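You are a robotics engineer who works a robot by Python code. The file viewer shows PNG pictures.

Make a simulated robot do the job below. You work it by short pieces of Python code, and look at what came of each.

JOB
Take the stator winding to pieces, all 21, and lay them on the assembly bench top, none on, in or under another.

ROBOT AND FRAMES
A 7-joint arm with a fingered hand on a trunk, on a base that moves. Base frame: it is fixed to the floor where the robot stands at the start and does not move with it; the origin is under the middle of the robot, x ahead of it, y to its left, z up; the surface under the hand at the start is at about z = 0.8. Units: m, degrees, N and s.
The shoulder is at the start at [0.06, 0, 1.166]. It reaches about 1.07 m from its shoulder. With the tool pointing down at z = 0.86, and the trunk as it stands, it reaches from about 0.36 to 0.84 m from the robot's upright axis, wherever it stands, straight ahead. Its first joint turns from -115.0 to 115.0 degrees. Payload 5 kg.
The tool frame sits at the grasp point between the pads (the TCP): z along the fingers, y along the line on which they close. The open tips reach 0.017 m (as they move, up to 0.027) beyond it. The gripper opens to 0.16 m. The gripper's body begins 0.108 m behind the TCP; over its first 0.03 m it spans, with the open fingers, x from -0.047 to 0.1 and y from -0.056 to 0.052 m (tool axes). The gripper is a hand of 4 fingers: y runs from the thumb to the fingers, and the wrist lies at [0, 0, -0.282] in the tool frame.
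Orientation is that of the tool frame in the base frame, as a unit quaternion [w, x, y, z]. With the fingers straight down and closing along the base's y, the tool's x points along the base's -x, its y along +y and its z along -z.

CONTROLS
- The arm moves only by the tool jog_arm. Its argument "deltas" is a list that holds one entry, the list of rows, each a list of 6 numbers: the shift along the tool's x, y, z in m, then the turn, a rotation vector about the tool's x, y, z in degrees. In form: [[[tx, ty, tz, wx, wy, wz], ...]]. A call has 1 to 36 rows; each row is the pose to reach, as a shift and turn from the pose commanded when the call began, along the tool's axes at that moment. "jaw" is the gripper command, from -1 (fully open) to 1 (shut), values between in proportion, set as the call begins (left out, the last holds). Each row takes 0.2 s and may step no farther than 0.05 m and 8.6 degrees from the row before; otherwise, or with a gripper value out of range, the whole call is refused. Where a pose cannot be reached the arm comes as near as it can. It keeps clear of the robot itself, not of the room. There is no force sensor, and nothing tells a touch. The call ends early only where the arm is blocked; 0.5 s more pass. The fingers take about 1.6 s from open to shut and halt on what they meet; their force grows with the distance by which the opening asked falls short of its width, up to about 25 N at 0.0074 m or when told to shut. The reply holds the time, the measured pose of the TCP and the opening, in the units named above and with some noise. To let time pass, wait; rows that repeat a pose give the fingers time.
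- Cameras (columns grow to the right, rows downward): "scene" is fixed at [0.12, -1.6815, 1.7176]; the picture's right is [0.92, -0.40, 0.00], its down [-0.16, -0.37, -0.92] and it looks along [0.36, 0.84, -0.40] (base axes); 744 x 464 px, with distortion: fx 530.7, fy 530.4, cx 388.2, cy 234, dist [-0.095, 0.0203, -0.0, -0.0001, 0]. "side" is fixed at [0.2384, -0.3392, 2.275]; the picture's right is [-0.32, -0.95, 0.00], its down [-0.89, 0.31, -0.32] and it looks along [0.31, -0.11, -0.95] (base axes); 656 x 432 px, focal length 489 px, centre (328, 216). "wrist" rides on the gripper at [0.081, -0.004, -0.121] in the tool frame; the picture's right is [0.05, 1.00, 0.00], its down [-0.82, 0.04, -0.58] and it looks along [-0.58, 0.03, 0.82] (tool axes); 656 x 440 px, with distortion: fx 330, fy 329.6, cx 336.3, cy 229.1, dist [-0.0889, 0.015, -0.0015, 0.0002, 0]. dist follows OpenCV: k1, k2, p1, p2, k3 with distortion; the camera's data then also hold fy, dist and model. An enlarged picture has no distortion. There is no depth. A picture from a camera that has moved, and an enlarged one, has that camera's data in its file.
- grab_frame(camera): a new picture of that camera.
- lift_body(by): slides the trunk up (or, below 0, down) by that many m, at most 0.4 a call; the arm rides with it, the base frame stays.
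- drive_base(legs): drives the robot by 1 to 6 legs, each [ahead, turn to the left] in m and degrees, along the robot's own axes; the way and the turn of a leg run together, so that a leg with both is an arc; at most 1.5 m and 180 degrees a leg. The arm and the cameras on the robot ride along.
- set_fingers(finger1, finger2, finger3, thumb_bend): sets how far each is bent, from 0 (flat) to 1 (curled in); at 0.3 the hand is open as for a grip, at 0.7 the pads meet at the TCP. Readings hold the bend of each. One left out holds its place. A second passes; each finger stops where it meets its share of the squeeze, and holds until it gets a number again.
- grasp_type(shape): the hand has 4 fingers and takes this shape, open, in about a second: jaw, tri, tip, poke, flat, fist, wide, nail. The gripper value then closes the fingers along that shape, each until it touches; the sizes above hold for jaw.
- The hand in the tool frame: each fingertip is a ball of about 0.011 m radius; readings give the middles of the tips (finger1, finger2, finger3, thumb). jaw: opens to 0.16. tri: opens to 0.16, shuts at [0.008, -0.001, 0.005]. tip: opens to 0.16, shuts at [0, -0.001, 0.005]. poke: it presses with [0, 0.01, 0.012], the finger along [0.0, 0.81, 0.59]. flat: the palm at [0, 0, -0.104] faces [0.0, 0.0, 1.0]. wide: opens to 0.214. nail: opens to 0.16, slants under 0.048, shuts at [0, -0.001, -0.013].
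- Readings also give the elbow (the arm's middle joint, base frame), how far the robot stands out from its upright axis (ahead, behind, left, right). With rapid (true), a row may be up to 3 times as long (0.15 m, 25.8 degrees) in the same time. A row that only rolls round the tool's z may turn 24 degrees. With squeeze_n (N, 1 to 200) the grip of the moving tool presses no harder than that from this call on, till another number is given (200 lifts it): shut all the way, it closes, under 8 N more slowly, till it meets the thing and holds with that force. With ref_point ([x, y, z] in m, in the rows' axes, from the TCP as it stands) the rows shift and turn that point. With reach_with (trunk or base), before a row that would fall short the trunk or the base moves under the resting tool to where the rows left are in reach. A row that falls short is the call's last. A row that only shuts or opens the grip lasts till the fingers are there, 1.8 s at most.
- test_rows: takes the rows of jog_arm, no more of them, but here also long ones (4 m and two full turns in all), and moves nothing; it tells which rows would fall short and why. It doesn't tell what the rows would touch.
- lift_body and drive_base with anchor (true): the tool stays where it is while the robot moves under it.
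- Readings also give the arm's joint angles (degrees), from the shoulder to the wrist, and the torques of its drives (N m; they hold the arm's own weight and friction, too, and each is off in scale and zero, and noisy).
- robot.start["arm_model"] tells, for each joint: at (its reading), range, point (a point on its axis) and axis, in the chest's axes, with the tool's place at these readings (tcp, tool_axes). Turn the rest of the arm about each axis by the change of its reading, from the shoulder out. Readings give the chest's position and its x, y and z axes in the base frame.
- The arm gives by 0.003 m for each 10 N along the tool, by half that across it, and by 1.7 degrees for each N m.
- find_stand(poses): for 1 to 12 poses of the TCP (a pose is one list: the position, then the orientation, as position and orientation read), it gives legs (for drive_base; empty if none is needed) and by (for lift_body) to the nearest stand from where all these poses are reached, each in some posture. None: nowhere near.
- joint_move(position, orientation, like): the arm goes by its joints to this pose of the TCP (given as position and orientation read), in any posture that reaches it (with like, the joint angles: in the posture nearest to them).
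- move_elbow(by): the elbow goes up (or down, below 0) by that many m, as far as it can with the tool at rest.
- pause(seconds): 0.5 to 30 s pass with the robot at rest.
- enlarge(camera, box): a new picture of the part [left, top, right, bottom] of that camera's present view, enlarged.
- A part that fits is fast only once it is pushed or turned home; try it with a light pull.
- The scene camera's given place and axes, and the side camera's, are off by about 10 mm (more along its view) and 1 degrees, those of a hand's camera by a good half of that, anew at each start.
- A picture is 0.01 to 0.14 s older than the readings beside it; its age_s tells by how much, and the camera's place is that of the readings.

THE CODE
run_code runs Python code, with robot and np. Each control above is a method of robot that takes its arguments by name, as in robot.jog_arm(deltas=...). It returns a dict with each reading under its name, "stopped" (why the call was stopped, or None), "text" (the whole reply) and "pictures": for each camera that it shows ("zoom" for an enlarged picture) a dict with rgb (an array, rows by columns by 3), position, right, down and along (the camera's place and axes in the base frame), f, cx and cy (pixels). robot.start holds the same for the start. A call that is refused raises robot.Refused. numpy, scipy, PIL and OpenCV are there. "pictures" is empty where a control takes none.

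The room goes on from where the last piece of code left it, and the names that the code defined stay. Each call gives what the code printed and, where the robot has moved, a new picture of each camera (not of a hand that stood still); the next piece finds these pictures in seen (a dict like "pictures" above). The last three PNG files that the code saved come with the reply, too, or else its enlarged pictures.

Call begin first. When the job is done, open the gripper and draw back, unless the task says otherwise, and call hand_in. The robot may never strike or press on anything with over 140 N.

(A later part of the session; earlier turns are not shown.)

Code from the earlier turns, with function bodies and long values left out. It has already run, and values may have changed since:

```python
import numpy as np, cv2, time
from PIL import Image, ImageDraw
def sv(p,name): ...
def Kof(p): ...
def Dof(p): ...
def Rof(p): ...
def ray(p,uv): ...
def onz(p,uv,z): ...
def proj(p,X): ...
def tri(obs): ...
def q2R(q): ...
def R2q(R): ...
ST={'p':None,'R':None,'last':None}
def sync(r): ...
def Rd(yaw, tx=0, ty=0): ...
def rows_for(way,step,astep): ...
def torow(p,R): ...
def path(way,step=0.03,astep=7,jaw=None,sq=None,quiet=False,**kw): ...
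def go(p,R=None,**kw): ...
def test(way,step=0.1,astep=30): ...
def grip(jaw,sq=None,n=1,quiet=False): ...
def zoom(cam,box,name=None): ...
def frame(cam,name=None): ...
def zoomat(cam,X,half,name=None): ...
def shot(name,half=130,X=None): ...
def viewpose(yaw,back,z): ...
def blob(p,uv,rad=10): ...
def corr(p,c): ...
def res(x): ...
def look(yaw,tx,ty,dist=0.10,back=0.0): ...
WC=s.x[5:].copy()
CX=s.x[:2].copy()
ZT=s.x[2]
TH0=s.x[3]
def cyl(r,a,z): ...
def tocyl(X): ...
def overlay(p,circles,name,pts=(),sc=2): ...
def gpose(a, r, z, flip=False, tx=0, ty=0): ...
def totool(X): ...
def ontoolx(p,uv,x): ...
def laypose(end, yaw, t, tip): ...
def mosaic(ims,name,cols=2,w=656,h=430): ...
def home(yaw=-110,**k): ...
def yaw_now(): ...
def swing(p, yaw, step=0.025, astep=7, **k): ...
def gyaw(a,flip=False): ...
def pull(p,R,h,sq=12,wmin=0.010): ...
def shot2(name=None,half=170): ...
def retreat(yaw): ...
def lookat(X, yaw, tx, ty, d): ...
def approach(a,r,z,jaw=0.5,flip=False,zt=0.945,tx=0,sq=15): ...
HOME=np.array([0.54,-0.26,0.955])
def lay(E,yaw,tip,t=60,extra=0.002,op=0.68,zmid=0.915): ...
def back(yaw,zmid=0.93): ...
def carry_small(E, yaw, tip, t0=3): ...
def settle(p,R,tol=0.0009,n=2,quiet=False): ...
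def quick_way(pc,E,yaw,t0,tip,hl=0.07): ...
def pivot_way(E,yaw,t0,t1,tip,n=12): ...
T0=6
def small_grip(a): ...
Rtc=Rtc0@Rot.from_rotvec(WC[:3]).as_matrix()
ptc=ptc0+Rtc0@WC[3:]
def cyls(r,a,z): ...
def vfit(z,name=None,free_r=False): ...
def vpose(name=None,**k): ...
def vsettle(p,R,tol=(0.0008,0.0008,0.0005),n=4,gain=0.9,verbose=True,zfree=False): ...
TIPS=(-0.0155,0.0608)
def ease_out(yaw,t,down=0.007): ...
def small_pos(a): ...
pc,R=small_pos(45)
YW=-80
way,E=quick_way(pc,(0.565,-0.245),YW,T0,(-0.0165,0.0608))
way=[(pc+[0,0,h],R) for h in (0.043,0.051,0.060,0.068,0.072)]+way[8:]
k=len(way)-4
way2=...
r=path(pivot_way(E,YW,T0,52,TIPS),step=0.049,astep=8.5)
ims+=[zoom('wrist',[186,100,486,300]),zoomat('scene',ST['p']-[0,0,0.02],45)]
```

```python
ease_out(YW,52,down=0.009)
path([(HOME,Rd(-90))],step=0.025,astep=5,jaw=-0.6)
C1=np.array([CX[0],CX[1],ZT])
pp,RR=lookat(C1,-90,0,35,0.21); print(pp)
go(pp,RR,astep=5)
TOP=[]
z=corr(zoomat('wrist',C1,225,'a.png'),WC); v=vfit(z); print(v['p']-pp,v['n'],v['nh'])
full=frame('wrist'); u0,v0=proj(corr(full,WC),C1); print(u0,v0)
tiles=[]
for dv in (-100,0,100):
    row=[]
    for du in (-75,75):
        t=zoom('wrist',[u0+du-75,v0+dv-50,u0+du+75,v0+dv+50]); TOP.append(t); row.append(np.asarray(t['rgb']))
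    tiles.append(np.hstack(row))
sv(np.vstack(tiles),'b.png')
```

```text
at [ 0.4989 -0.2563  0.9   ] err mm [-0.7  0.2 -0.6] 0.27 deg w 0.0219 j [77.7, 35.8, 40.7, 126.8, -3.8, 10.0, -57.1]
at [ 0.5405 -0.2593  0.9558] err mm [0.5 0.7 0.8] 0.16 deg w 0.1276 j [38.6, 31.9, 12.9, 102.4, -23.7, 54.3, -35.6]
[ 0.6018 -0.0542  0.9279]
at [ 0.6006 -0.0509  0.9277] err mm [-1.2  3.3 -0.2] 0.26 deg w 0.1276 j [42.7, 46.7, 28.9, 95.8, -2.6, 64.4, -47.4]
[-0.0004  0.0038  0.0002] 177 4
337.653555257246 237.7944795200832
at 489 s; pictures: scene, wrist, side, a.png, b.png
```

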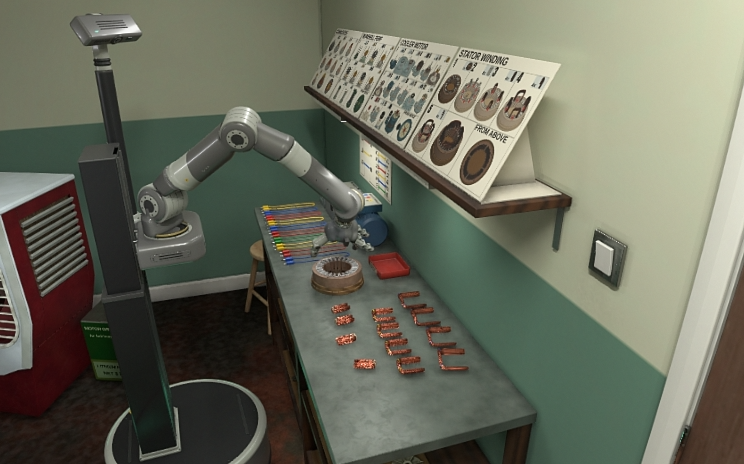

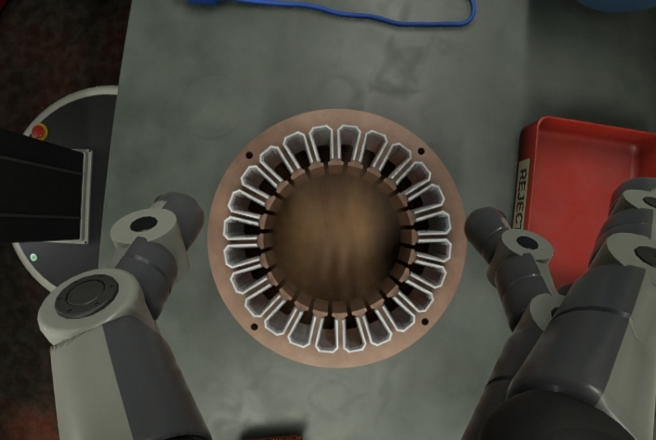

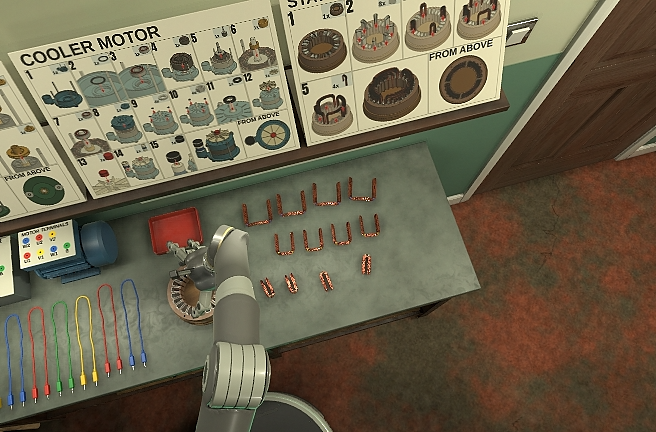

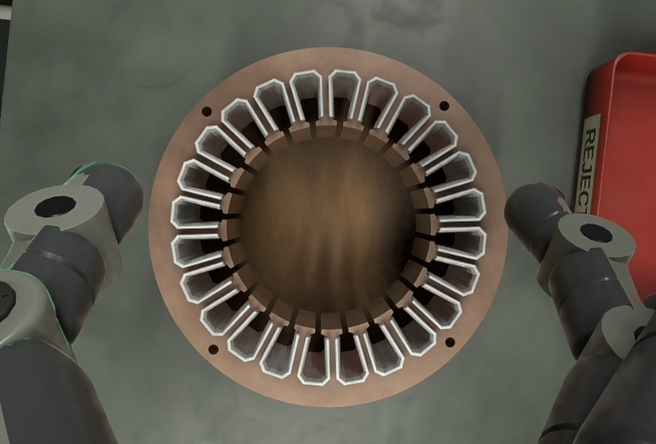

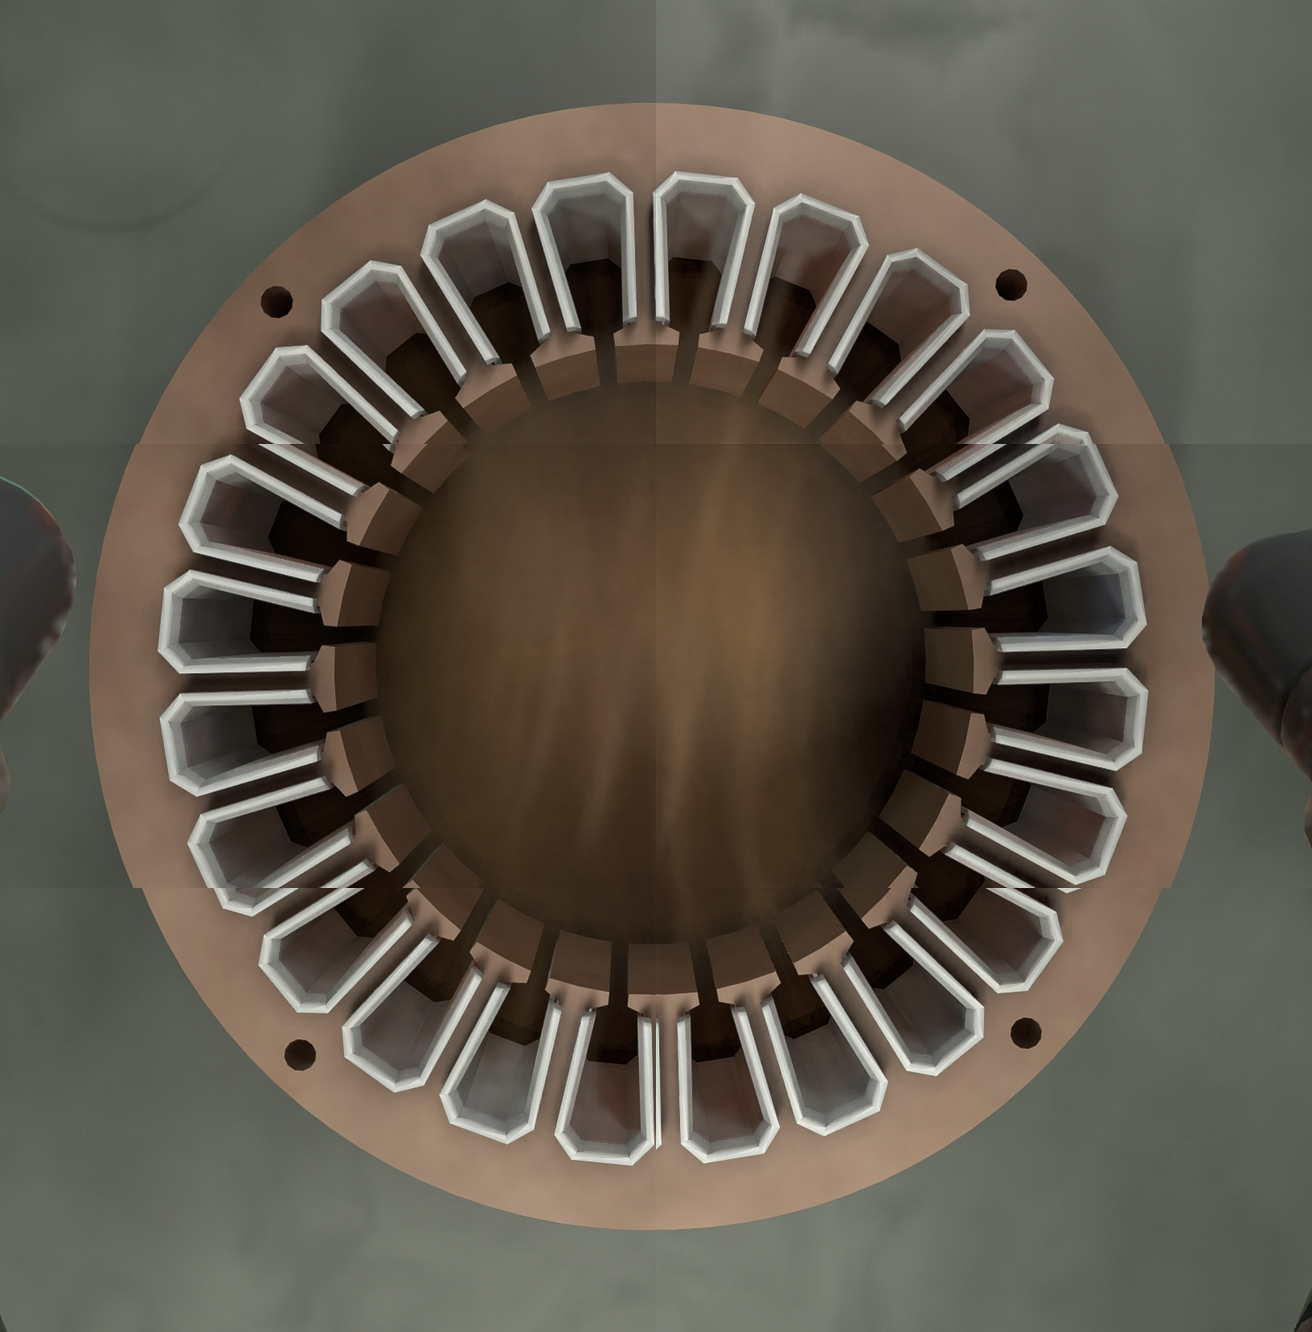

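```python
def up(p,name,sc=2):
    im=Image.fromarray(np.asarray(p['rgb'])); im.resize((im.width*sc,im.height*sc),Image.LANCZOS).save(name)
up(zoom('side',[292,8,402,80]),'a.png'); up(zoom('scene',[425,62,515,122]),'b.png')
```

```text
at 489 s; pictures: a.png, b.png
```

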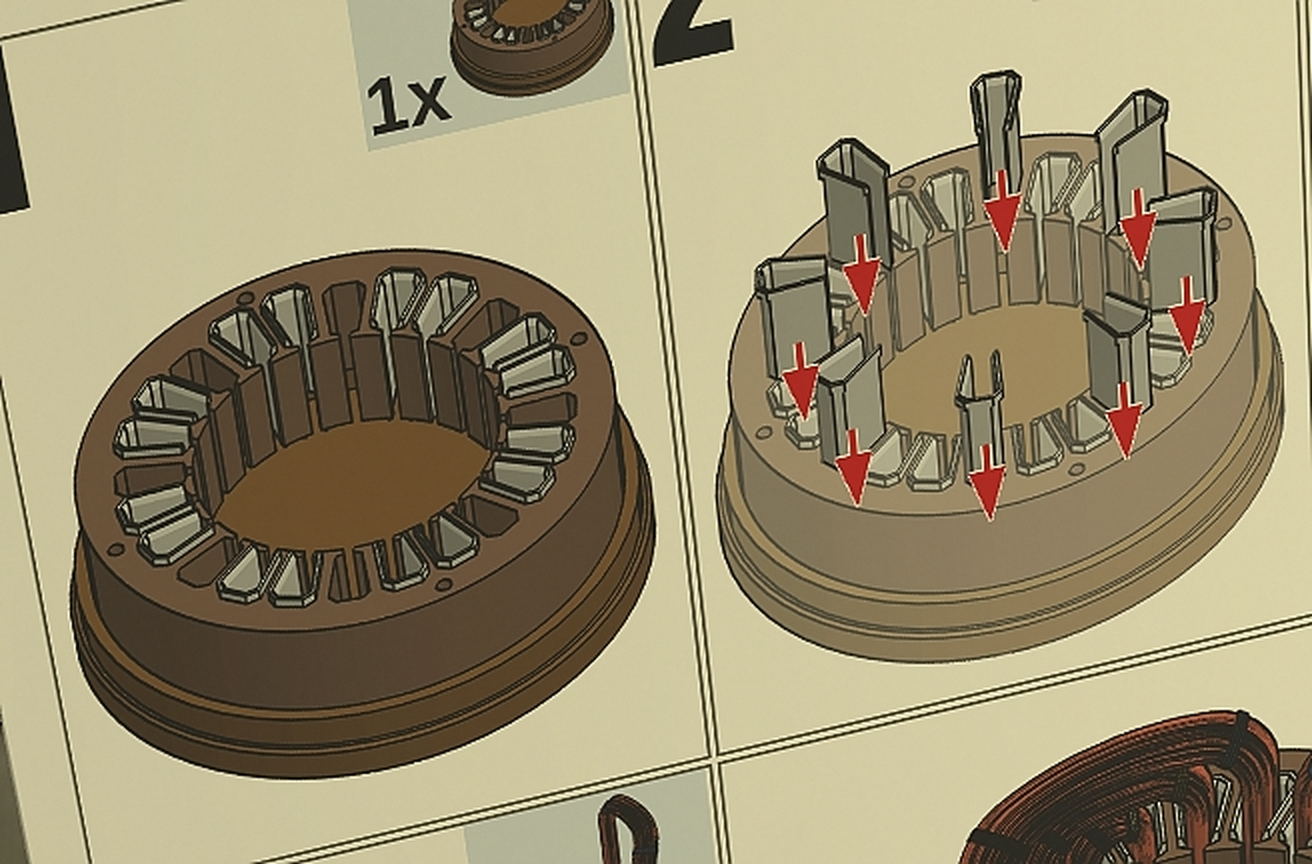

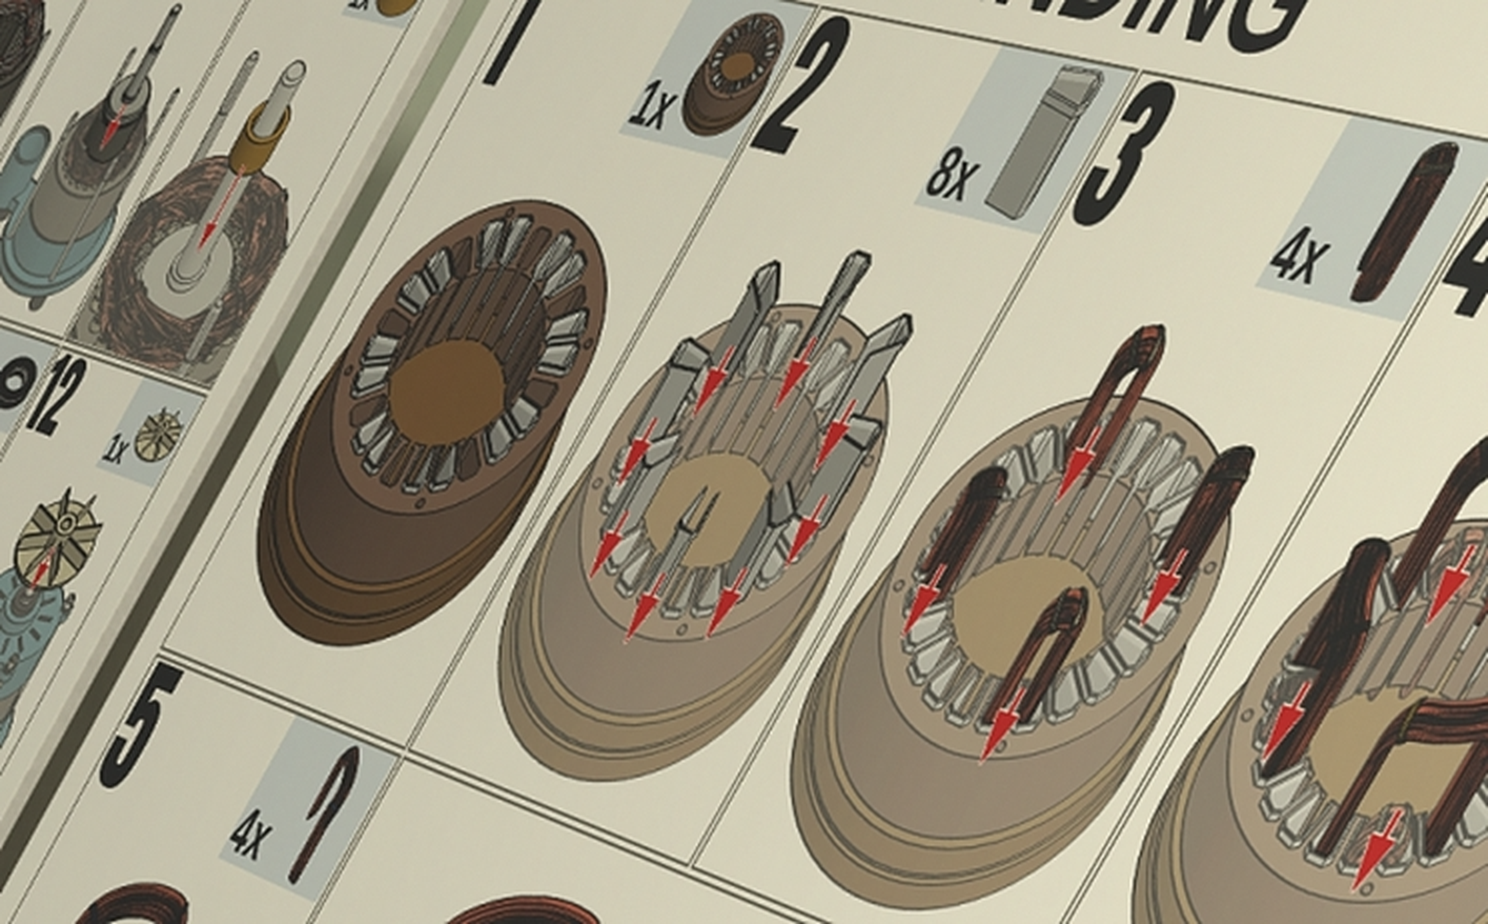

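```python
def yaw_now():
    y=ST['R'][:,1]; a=np.degrees(np.arctan2(y[1],y[0]))-90
    return (a+300)%360-300
def gyaw(a,flip=False): return (a+TH0-90+(180 if flip else 0)+300)%360-300
go([0.60,-0.07,0.96],Rd(-90),astep=5)
robot.grasp_type(shape='nail'); 
go([0.56,-0.24,0.93],Rd(-113),jaw=0.68,sq=15); grip(0.68)
zw=zoom('wrist',[281,180,391,254],'a.png'); zs=zoomat('scene',ST['p']+[0.0,0.015,0.01],22,'b.png')
def intool(z,uv,x=0.0):
    d=Rtc@np.array([(uv[0]-z['cx'])/z['f'],(uv[1]-z['cy'])/z['f'],1]); return ptc+d*(x-ptc[0])/d[0]
def tool2px(z,X):
    c=Rtc.T@(np.array(X)-ptc); return np.array([z['cx']+z['f']*c[0]/c[2],z['cy']+z['f']*c[1]/c[2]])
for t in ST['last']['fingertips']: print(t,tool2px(zw,t))
print(tool2px(zw,[0,0,0]))
```

```text
at [ 0.6    -0.0701  0.9596] err mm [ 0.  -0.1 -0.4] 0.14 deg w 0.1276 j [16.9, 31.4, 12.1, 102.5, -23.3, 54.8, -14.9]
at [ 0.5598 -0.2399  0.9315] err mm [-0.2  0.1  1.5] 0.30 deg w 0.0673 j [29.5, 34.5, 4.7, 101.5, -17.0, 51.2, -13.5]
grip w 0.0285 bend [0.01, 0.69, 0.01, 0.53] tips [[0.0296, 0.1244, -0.0145], [-0.0004, 0.0238, -0.0114], [-0.0301, 0.1253, -0.015], [0.0001, -0.0278, -0.0136]] pos [0.5602, -0.2401, 0.9313] None
[0.0296, 0.1244, -0.0145] [2209.191   127.7615]
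[-0.0004, 0.0238, -0.0114] [634.1927 390.6483]
[-0.0301, 0.1253, -0.015] [1798.4874  746.1915]
[0.0001, -0.0278, -0.0136] [-53.5435 374.7002]
[322.8871 286.3927]
at 494 s; pictures: scene, wrist, side, a.png, b.png
```

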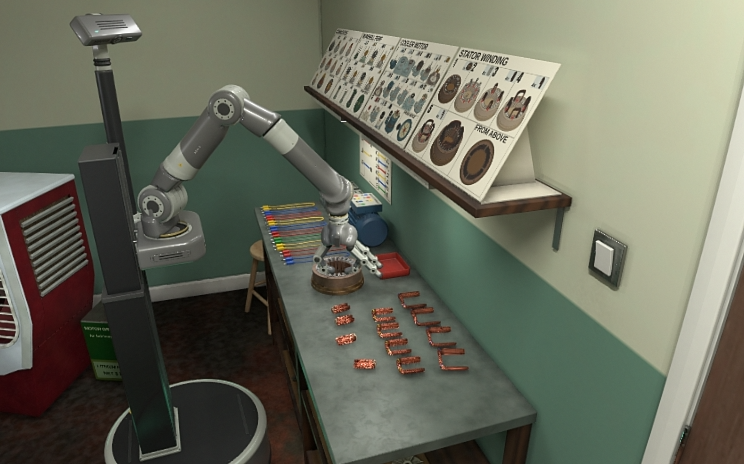

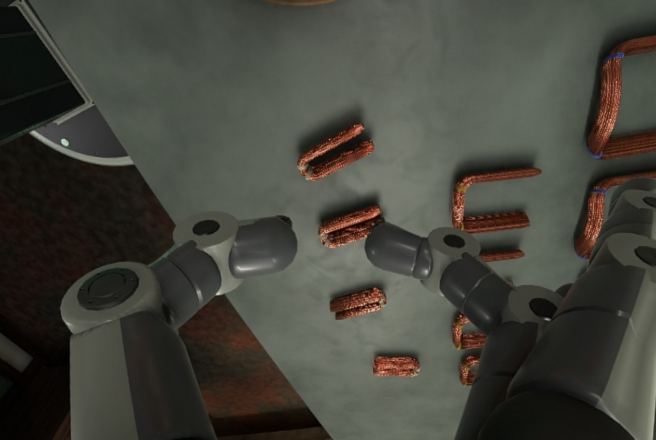

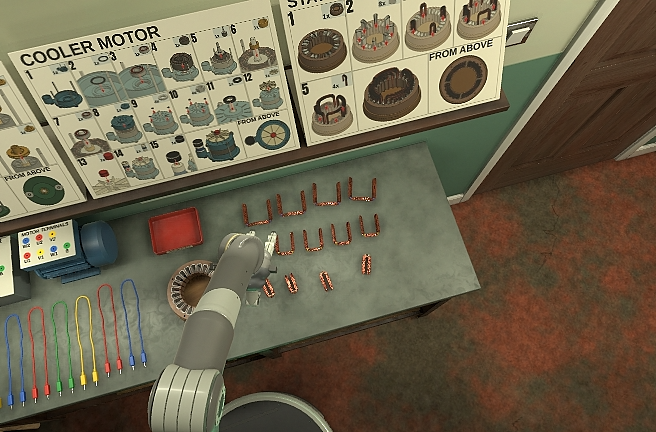

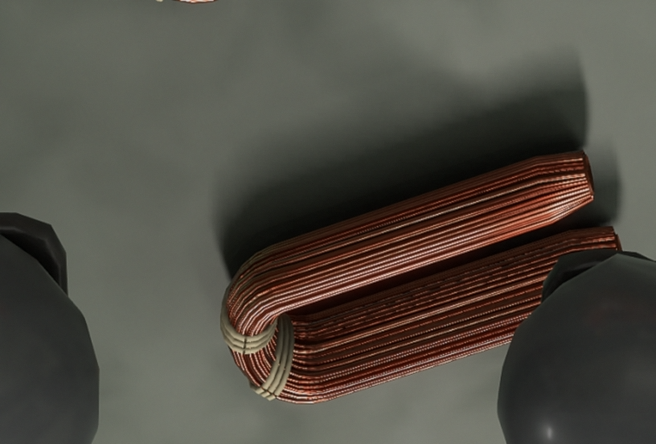

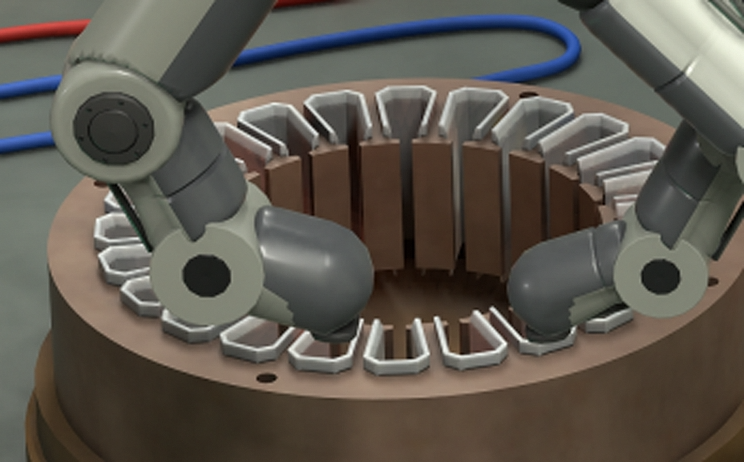

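```python
def npose(a,r=0.0657,z=None):
    R=Rd(gyaw(a)); return cyl(r,a,ZT+0.001 if z is None else z)-R@np.array([0,-0.0013,0]),R
a=337.5
p,R=npose(a)
swing([p[0],p[1],0.91],gyaw(a),jaw=0.75,sq=15,quiet=True); grip(0.75)
path([(p+[0,0,0.02],R,0.015),(p+[0,0,0.007],R,0.004)],quiet=True)
pc,v=vsettle(p+[0,0,0.007],R,n=3)
ims=[zoom('wrist',[281,180,391,254]),zoomat('scene',p+[0.0,0.015,0.0],22)]
go(pc-[0,0,0.005],R,step=0.002,quiet=True)
pc,v=vsettle(p+[0,0,0.002],R,n=3,gain=0.7); print(p,ST['last']['fingertips'])
ims+=[zoom('wrist',[281,180,391,254]),zoomat('scene',p+[0.0,0.015,0.0],22)]
mosaic(ims,'a.png')
```

```text
grip w 0.0193 bend [0.02, 0.7, 0.01, 0.56] tips [[0.0294, 0.124, -0.0145], [-0.0002, 0.0214, -0.0116], [-0.0303, 0.1242, -0.0141], [0.0001, -0.0218, -0.0143]] pos [0.6674, -0.0784, 0.9114] None
 v-err [ 1.4  0.2 -0.5] read-err [0.6 1.1 0.2] cmd [0. 0. 0.] 147 3
 v-err [ 0.2 -0.3 -0.6] read-err [-1.2 -1.   0.5] cmd [-1.3 -0.2  0.4] 148 3
 v-err [ 0.2 -0.3 -0.6] read-err [-1.2 -1.   0.5] cmd [-1.5  0.1  0.9] 148 3
 v-err [-0.3  1.1  0.2] read-err [-1.2  1.6  0.8] cmd [-1.6  0.4  1.5] 148 3
 v-err [-0.2  1.1  1.3] read-err [-2.4  1.9  1.8] cmd [-1.6  0.4  1.5] 133 3
 v-err [-0.5  0.2  0.1] read-err [-1.7 -0.5 -0.4] cmd [-1.5 -0.4  0.6] 131 3
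[ 0.6677 -0.0789  0.8646] [[0.0294, 0.124, -0.0145], [-0.0002, 0.0214, -0.0116], [-0.0303, 0.1242, -0.0141], [0.0001, -0.0218, -0.0143]]
at 504 s; pictures: scene, wrist, side, a.png
```

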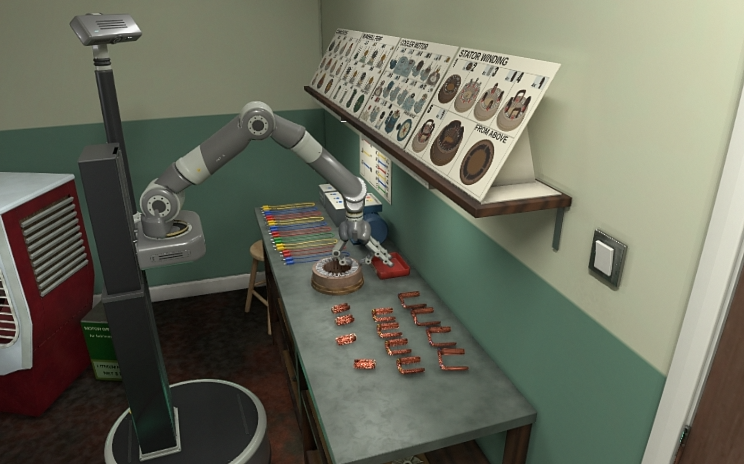

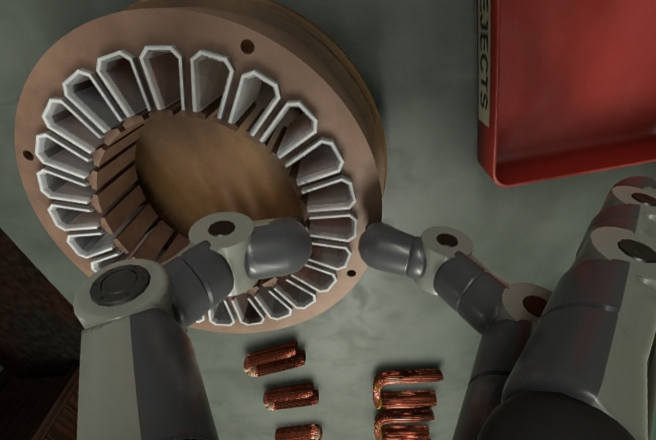

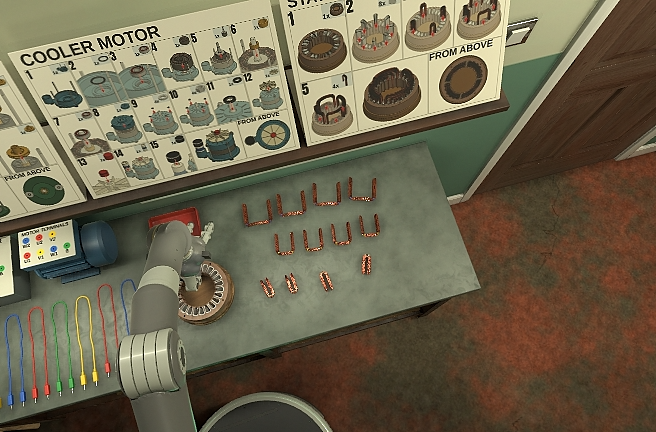

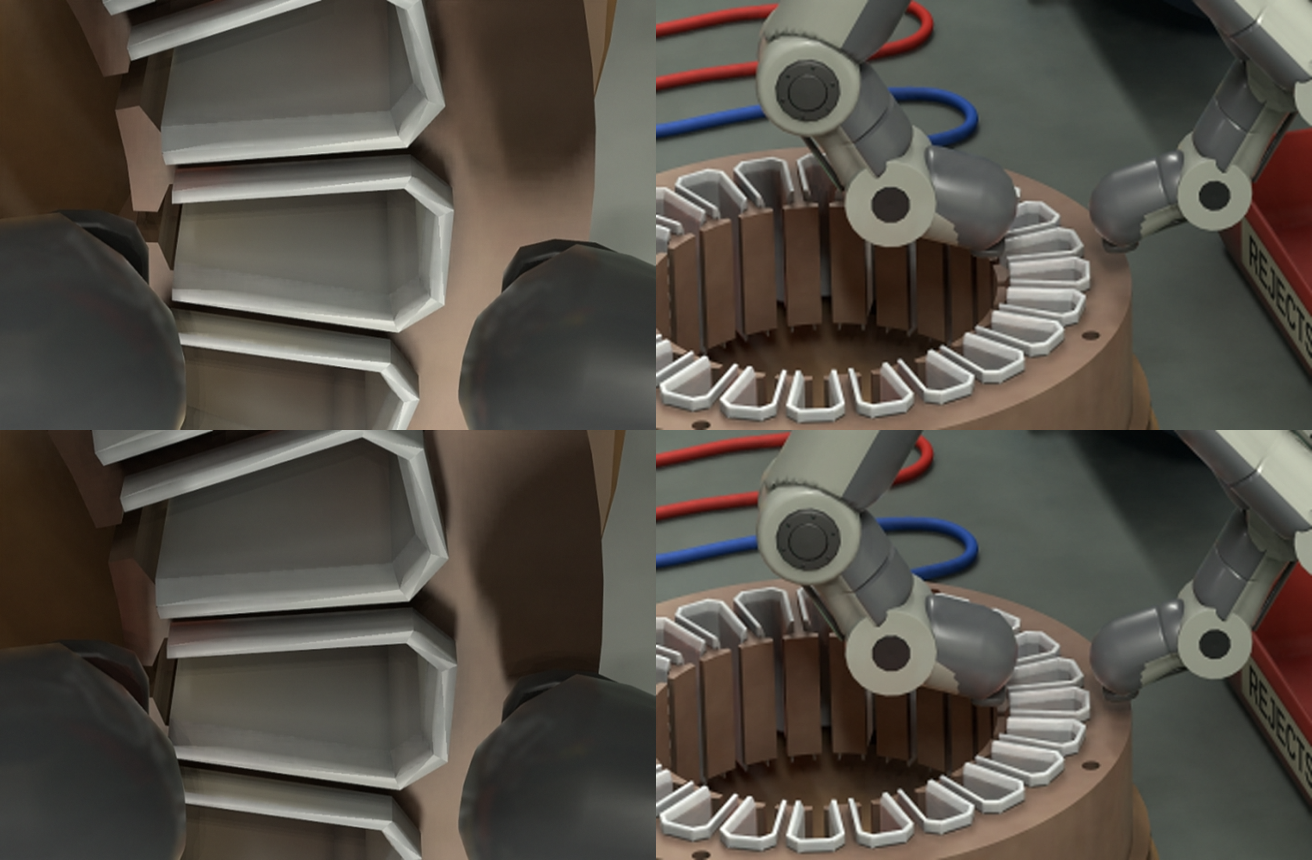

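```python
go(pc-[0,0,0.0028],R,step=0.0015,quiet=True); r=robot.pause(seconds=0.5); v=vpose(); print('v',v['p']-p,r['fingertips'],r['joint torques'])
pc=ST['p'].copy()
ims=[zoom('wrist',[281,180,391,254]),zoomat('scene',p+[0.0,0.015,0.0],22)]
r=grip(1,sq=5); v=vpose(); print('v',v['p']-p)
ims+=[zoom('wrist',[281,180,391,254]),zoomat('scene',p+[0.0,0.015,0.0],22)]
mosaic(ims,'a.png')
```

```text
v [-0.      0.0011 -0.0006] [[0.0294, 0.124, -0.0145], [-0.0002, 0.0214, -0.0116], [-0.0303, 0.1242, -0.0141], [0.0001, -0.0218, -0.0143]] [0.74, -34.56, 0.49, -7.31, -0.22, -0.22, -0.12]
grip w 0.0055 bend [0.04, 0.72, 0.03, 0.85] tips [[0.0309, 0.1218, -0.0114], [-0.0001, 0.0163, -0.0113], [-0.0303, 0.1215, -0.0118], [-0.0005, -0.0108, -0.0154]] pos [0.6676, -0.0772, 0.8626] None
v [ 0.0005  0.0009 -0.0007]
at 507 s; pictures: scene, wrist, side, a.png
```

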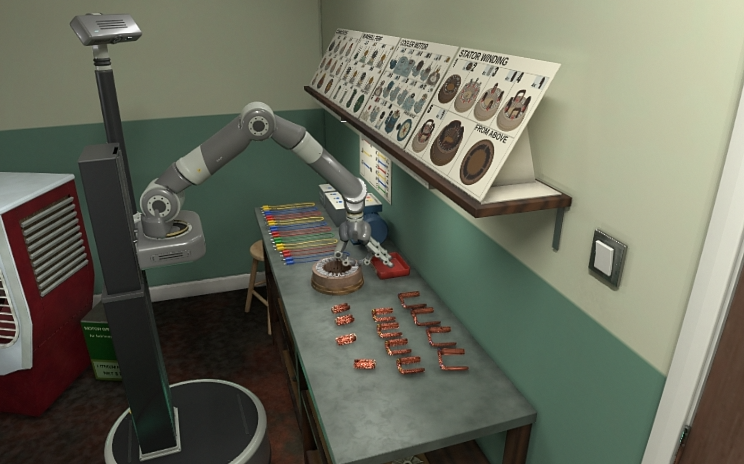

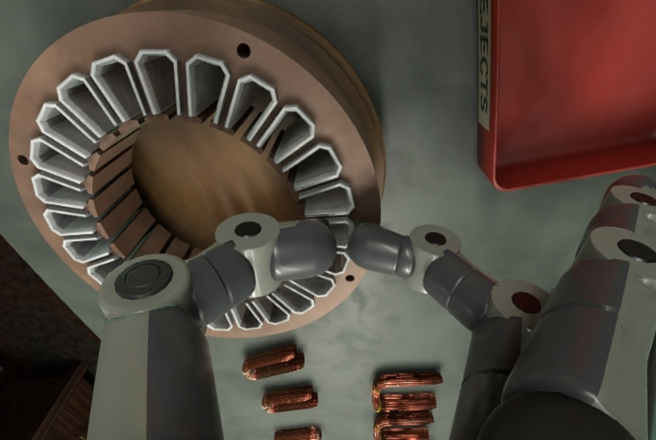

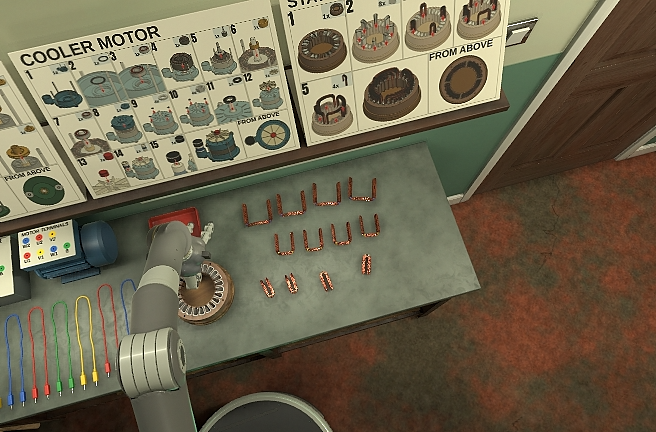

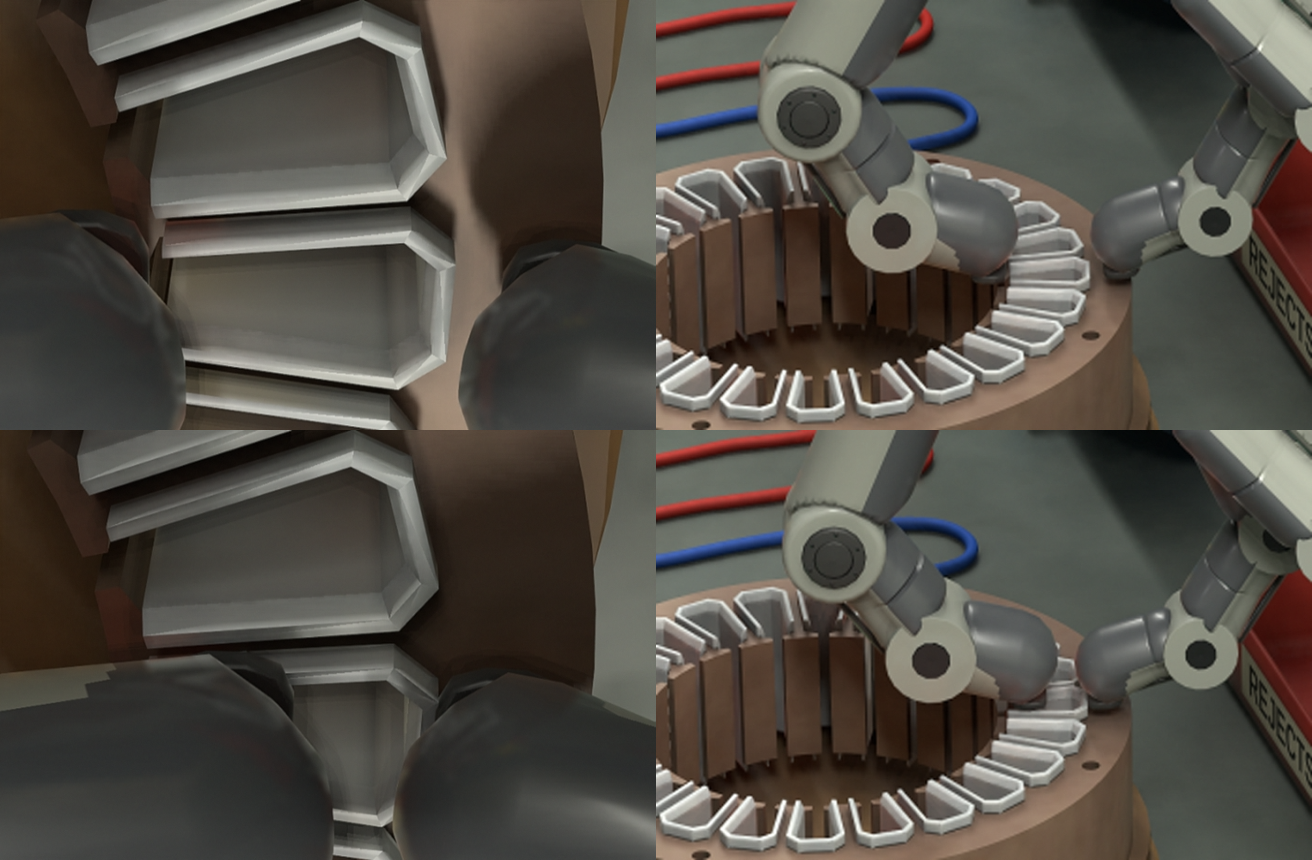

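```python
go(pc+[0,0,0.004],R,step=0.002,quiet=True); grip(0.74,sq=15)
def npose(a,r=0.0657,z=None,tx=0):
    R=Rd(gyaw(a),tx); return cyl(r,a,ZT+0.001 if z is None else z)-R@np.array([0,-0.0013,0]),R
p,R=npose(a,tx=-3)
go(p+[0,0,0.003],R,quiet=True); pc,v=vsettle(p+[0,0,0.002],R,n=3,gain=0.7)
ims=[]
for k in range(1,7):
    go(pc-[0,0,0.001*k+0.001],R,quiet=True); r=robot.pause(seconds=0.5); v=vpose()
    print('cmd dz %.1f'%(1-k),'v',np.round((v['p']-p)*1000,1),r['fingertips'][1],r['fingertips'][3],r['joint torques'][1],r['joint torques'][3])
    ims.append(zoom('wrist',[271,180,401,267]))
mosaic(ims,'a.png',cols=3,w=500,h=336); zoomat('scene',p+[0.0,0.015,0.0],18,'b.png');
```

```text
grip w 0.0195 bend [0.01, 0.7, 0.01, 0.55] tips [[0.0304, 0.1246, -0.0153], [-0.0005, 0.0214, -0.0123], [-0.0304, 0.1242, -0.0135], [0.0009, -0.0233, -0.0144]] pos [0.6653, -0.0776, 0.8694] None
 v-err [0.8 1.4 0.3] read-err [0.5 2.9 0.7] cmd [0. 0. 1.] 127 3
 v-err [ 0.  -0.5  0.2] read-err [-1.3 -0.1  0.6] cmd [-0.6 -0.9  0.8] 122 3
cmd dz 0.0 v [ 0.2 -0.5  0.1] [-0.0005, 0.0214, -0.0123] [0.0009, -0.0233, -0.0144] -34.1 -7.41
cmd dz -1.0 v [ 0.3 -0.5 -1. ] [-0.0005, 0.0214, -0.0123] [0.0009, -0.0233, -0.0144] -34.28 -7.15
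cmd dz -2.0 v [ 0.4 -0.4 -2.1] [-0.0005, 0.0214, -0.0123] [0.0009, -0.0233, -0.0144] -33.48 -7.08
cmd dz -3.0 v [ 0.  -1.4 -3.2] [-0.0005, 0.0214, -0.0123] [0.0009, -0.0233, -0.0144] -33.56 -7.14
cmd dz -4.0 v [-0.8 -1.  -3.9] [-0.0005, 0.0214, -0.0123] [0.0009, -0.0233, -0.0144] -32.47 -6.86
cmd dz -5.0 v [-0.4 -0.1 -3.9] [-0.0005, 0.0214, -0.0123] [0.0009, -0.0233, -0.0144] -32.43 -7.25
at 517 s; pictures: scene, wrist, side, a.png, b.png
```

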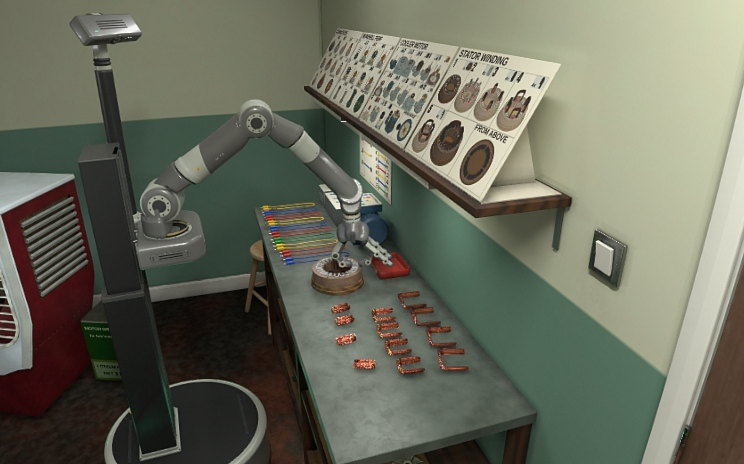

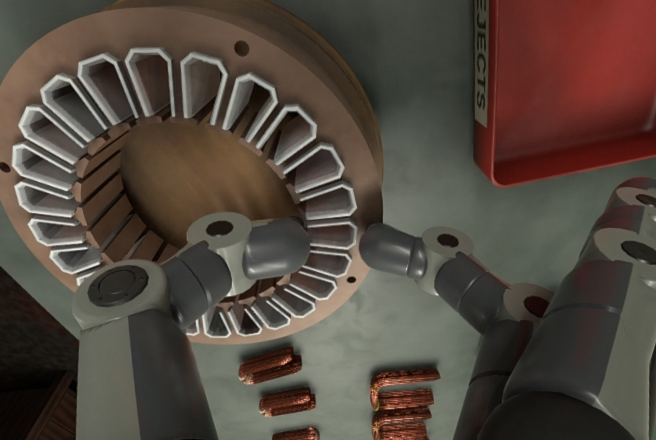

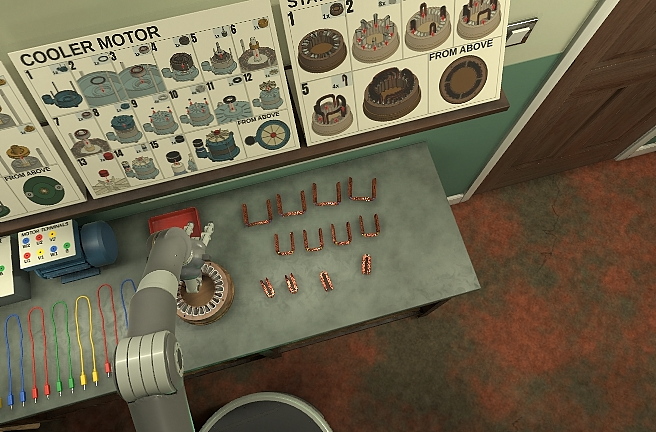

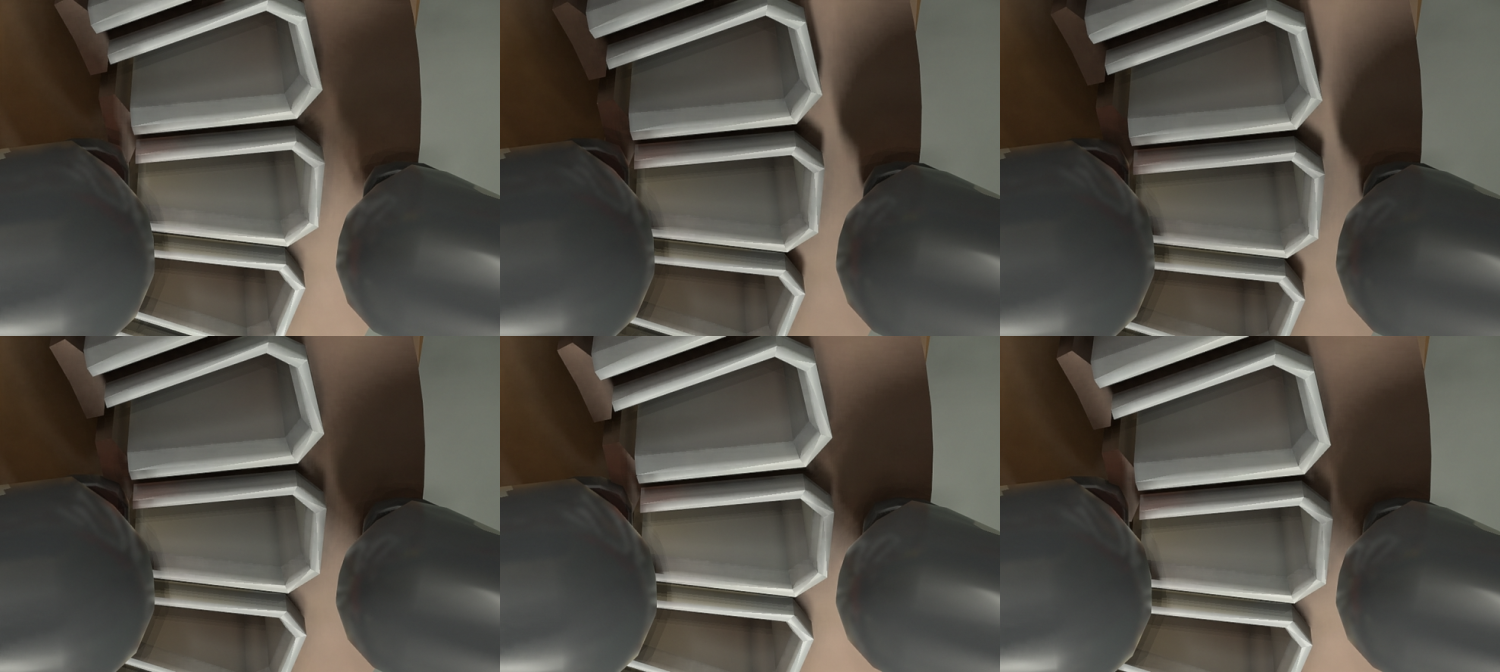

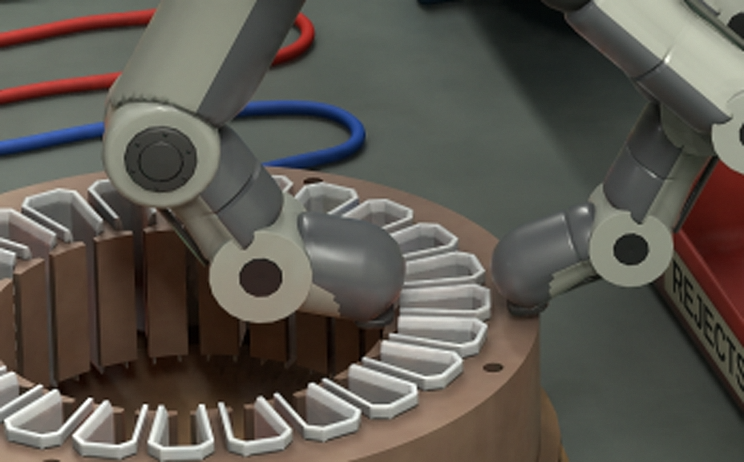

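```python
go(pc-[0,0,0.0058],R,quiet=True); r=robot.pause(seconds=0.5); v=vpose(); print('v',np.round((v['p']-p)*1000,1))
pc=ST['p'].copy()
r=grip(1,sq=5); v=vpose(); print('v',np.round((v['p']-p)*1000,1))
ims=[zoom('wrist',[271,180,401,267]),zoomat('scene',p+[0.0,0.015,0.0],18)]
mosaic(ims,'a.png')
```

```text
v [-0.3 -0.1 -3.7]
grip w 0.0143 bend [0.1, 0.72, 0.11, 0.57] tips [[0.0302, 0.1148, -0.0056], [0.0001, 0.0169, -0.0116], [-0.03, 0.1133, -0.0081], [-0.0003, -0.0214, -0.0153]] pos [0.6663, -0.0774, 0.8606] None
v [-0.3 -0.1 -3.7]
at 519 s; pictures: scene, wrist, side, a.png
```

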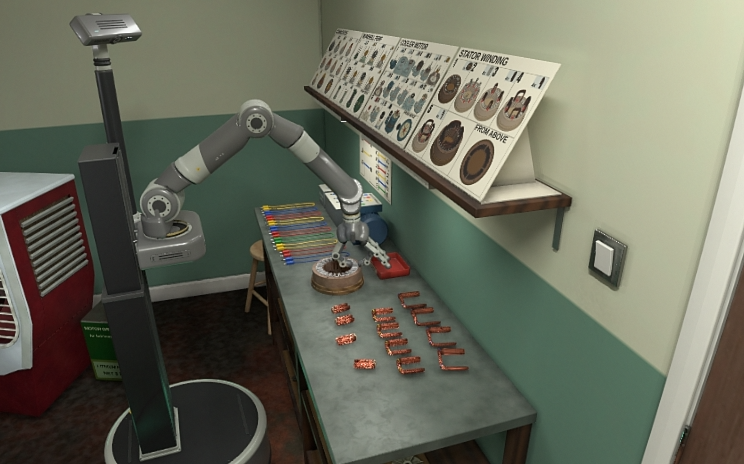

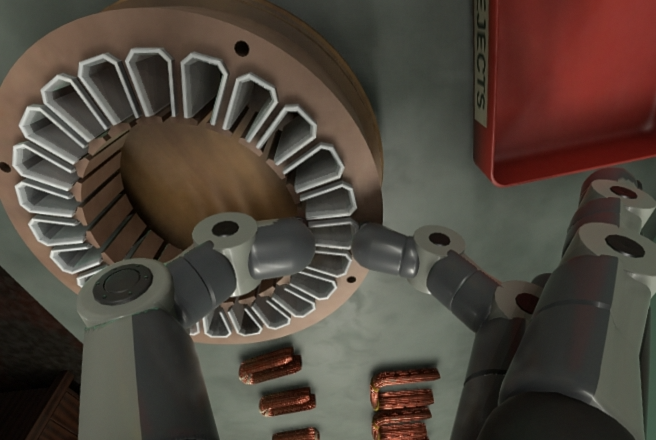

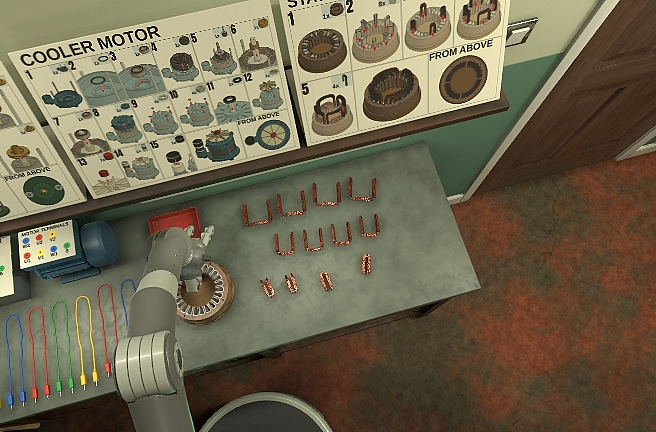

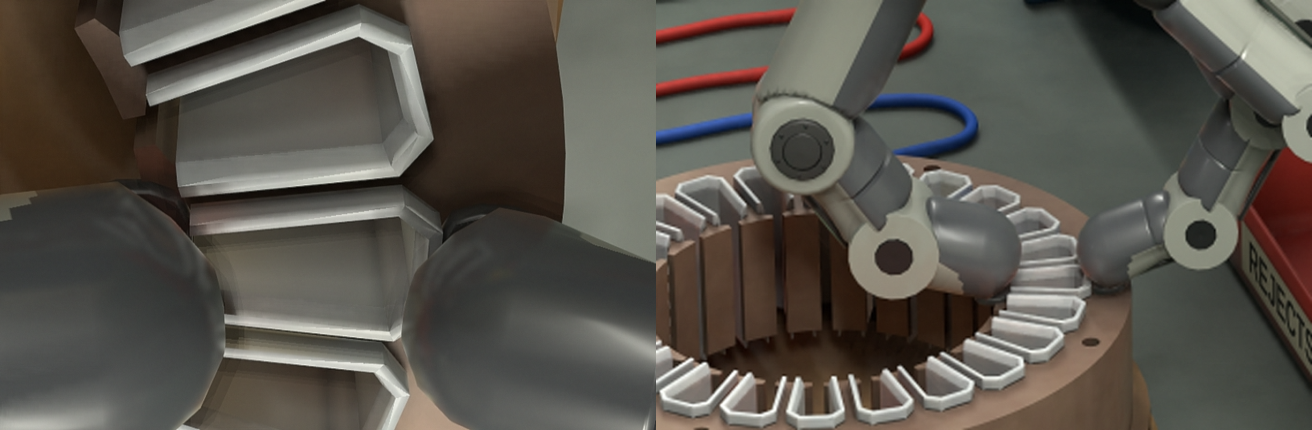

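```python
r=go(pc+[0,0,0.013],R,step=0.002); print(r['fingertips'])
ims=[zoom('wrist',[271,180,401,267]),zoomat('scene',p+[0.0,0.015,0.0],18)]
mosaic(ims,'a.png')
```

```text
at [ 0.6683 -0.0792  0.8746] err mm [ 1.2  0.6 -0. ] 0.11 deg w 0.0139 j [11.3, 45.1, 5.7, 92.2, -19.4, 46.5, 4.4]
[[0.03, 0.1057, 0.0003], [-0.0009, 0.016, -0.0106], [-0.0301, 0.1006, 0.002], [-0.0003, -0.0214, -0.0153]]
at 520 s; pictures: scene, wrist, side, a.png
```

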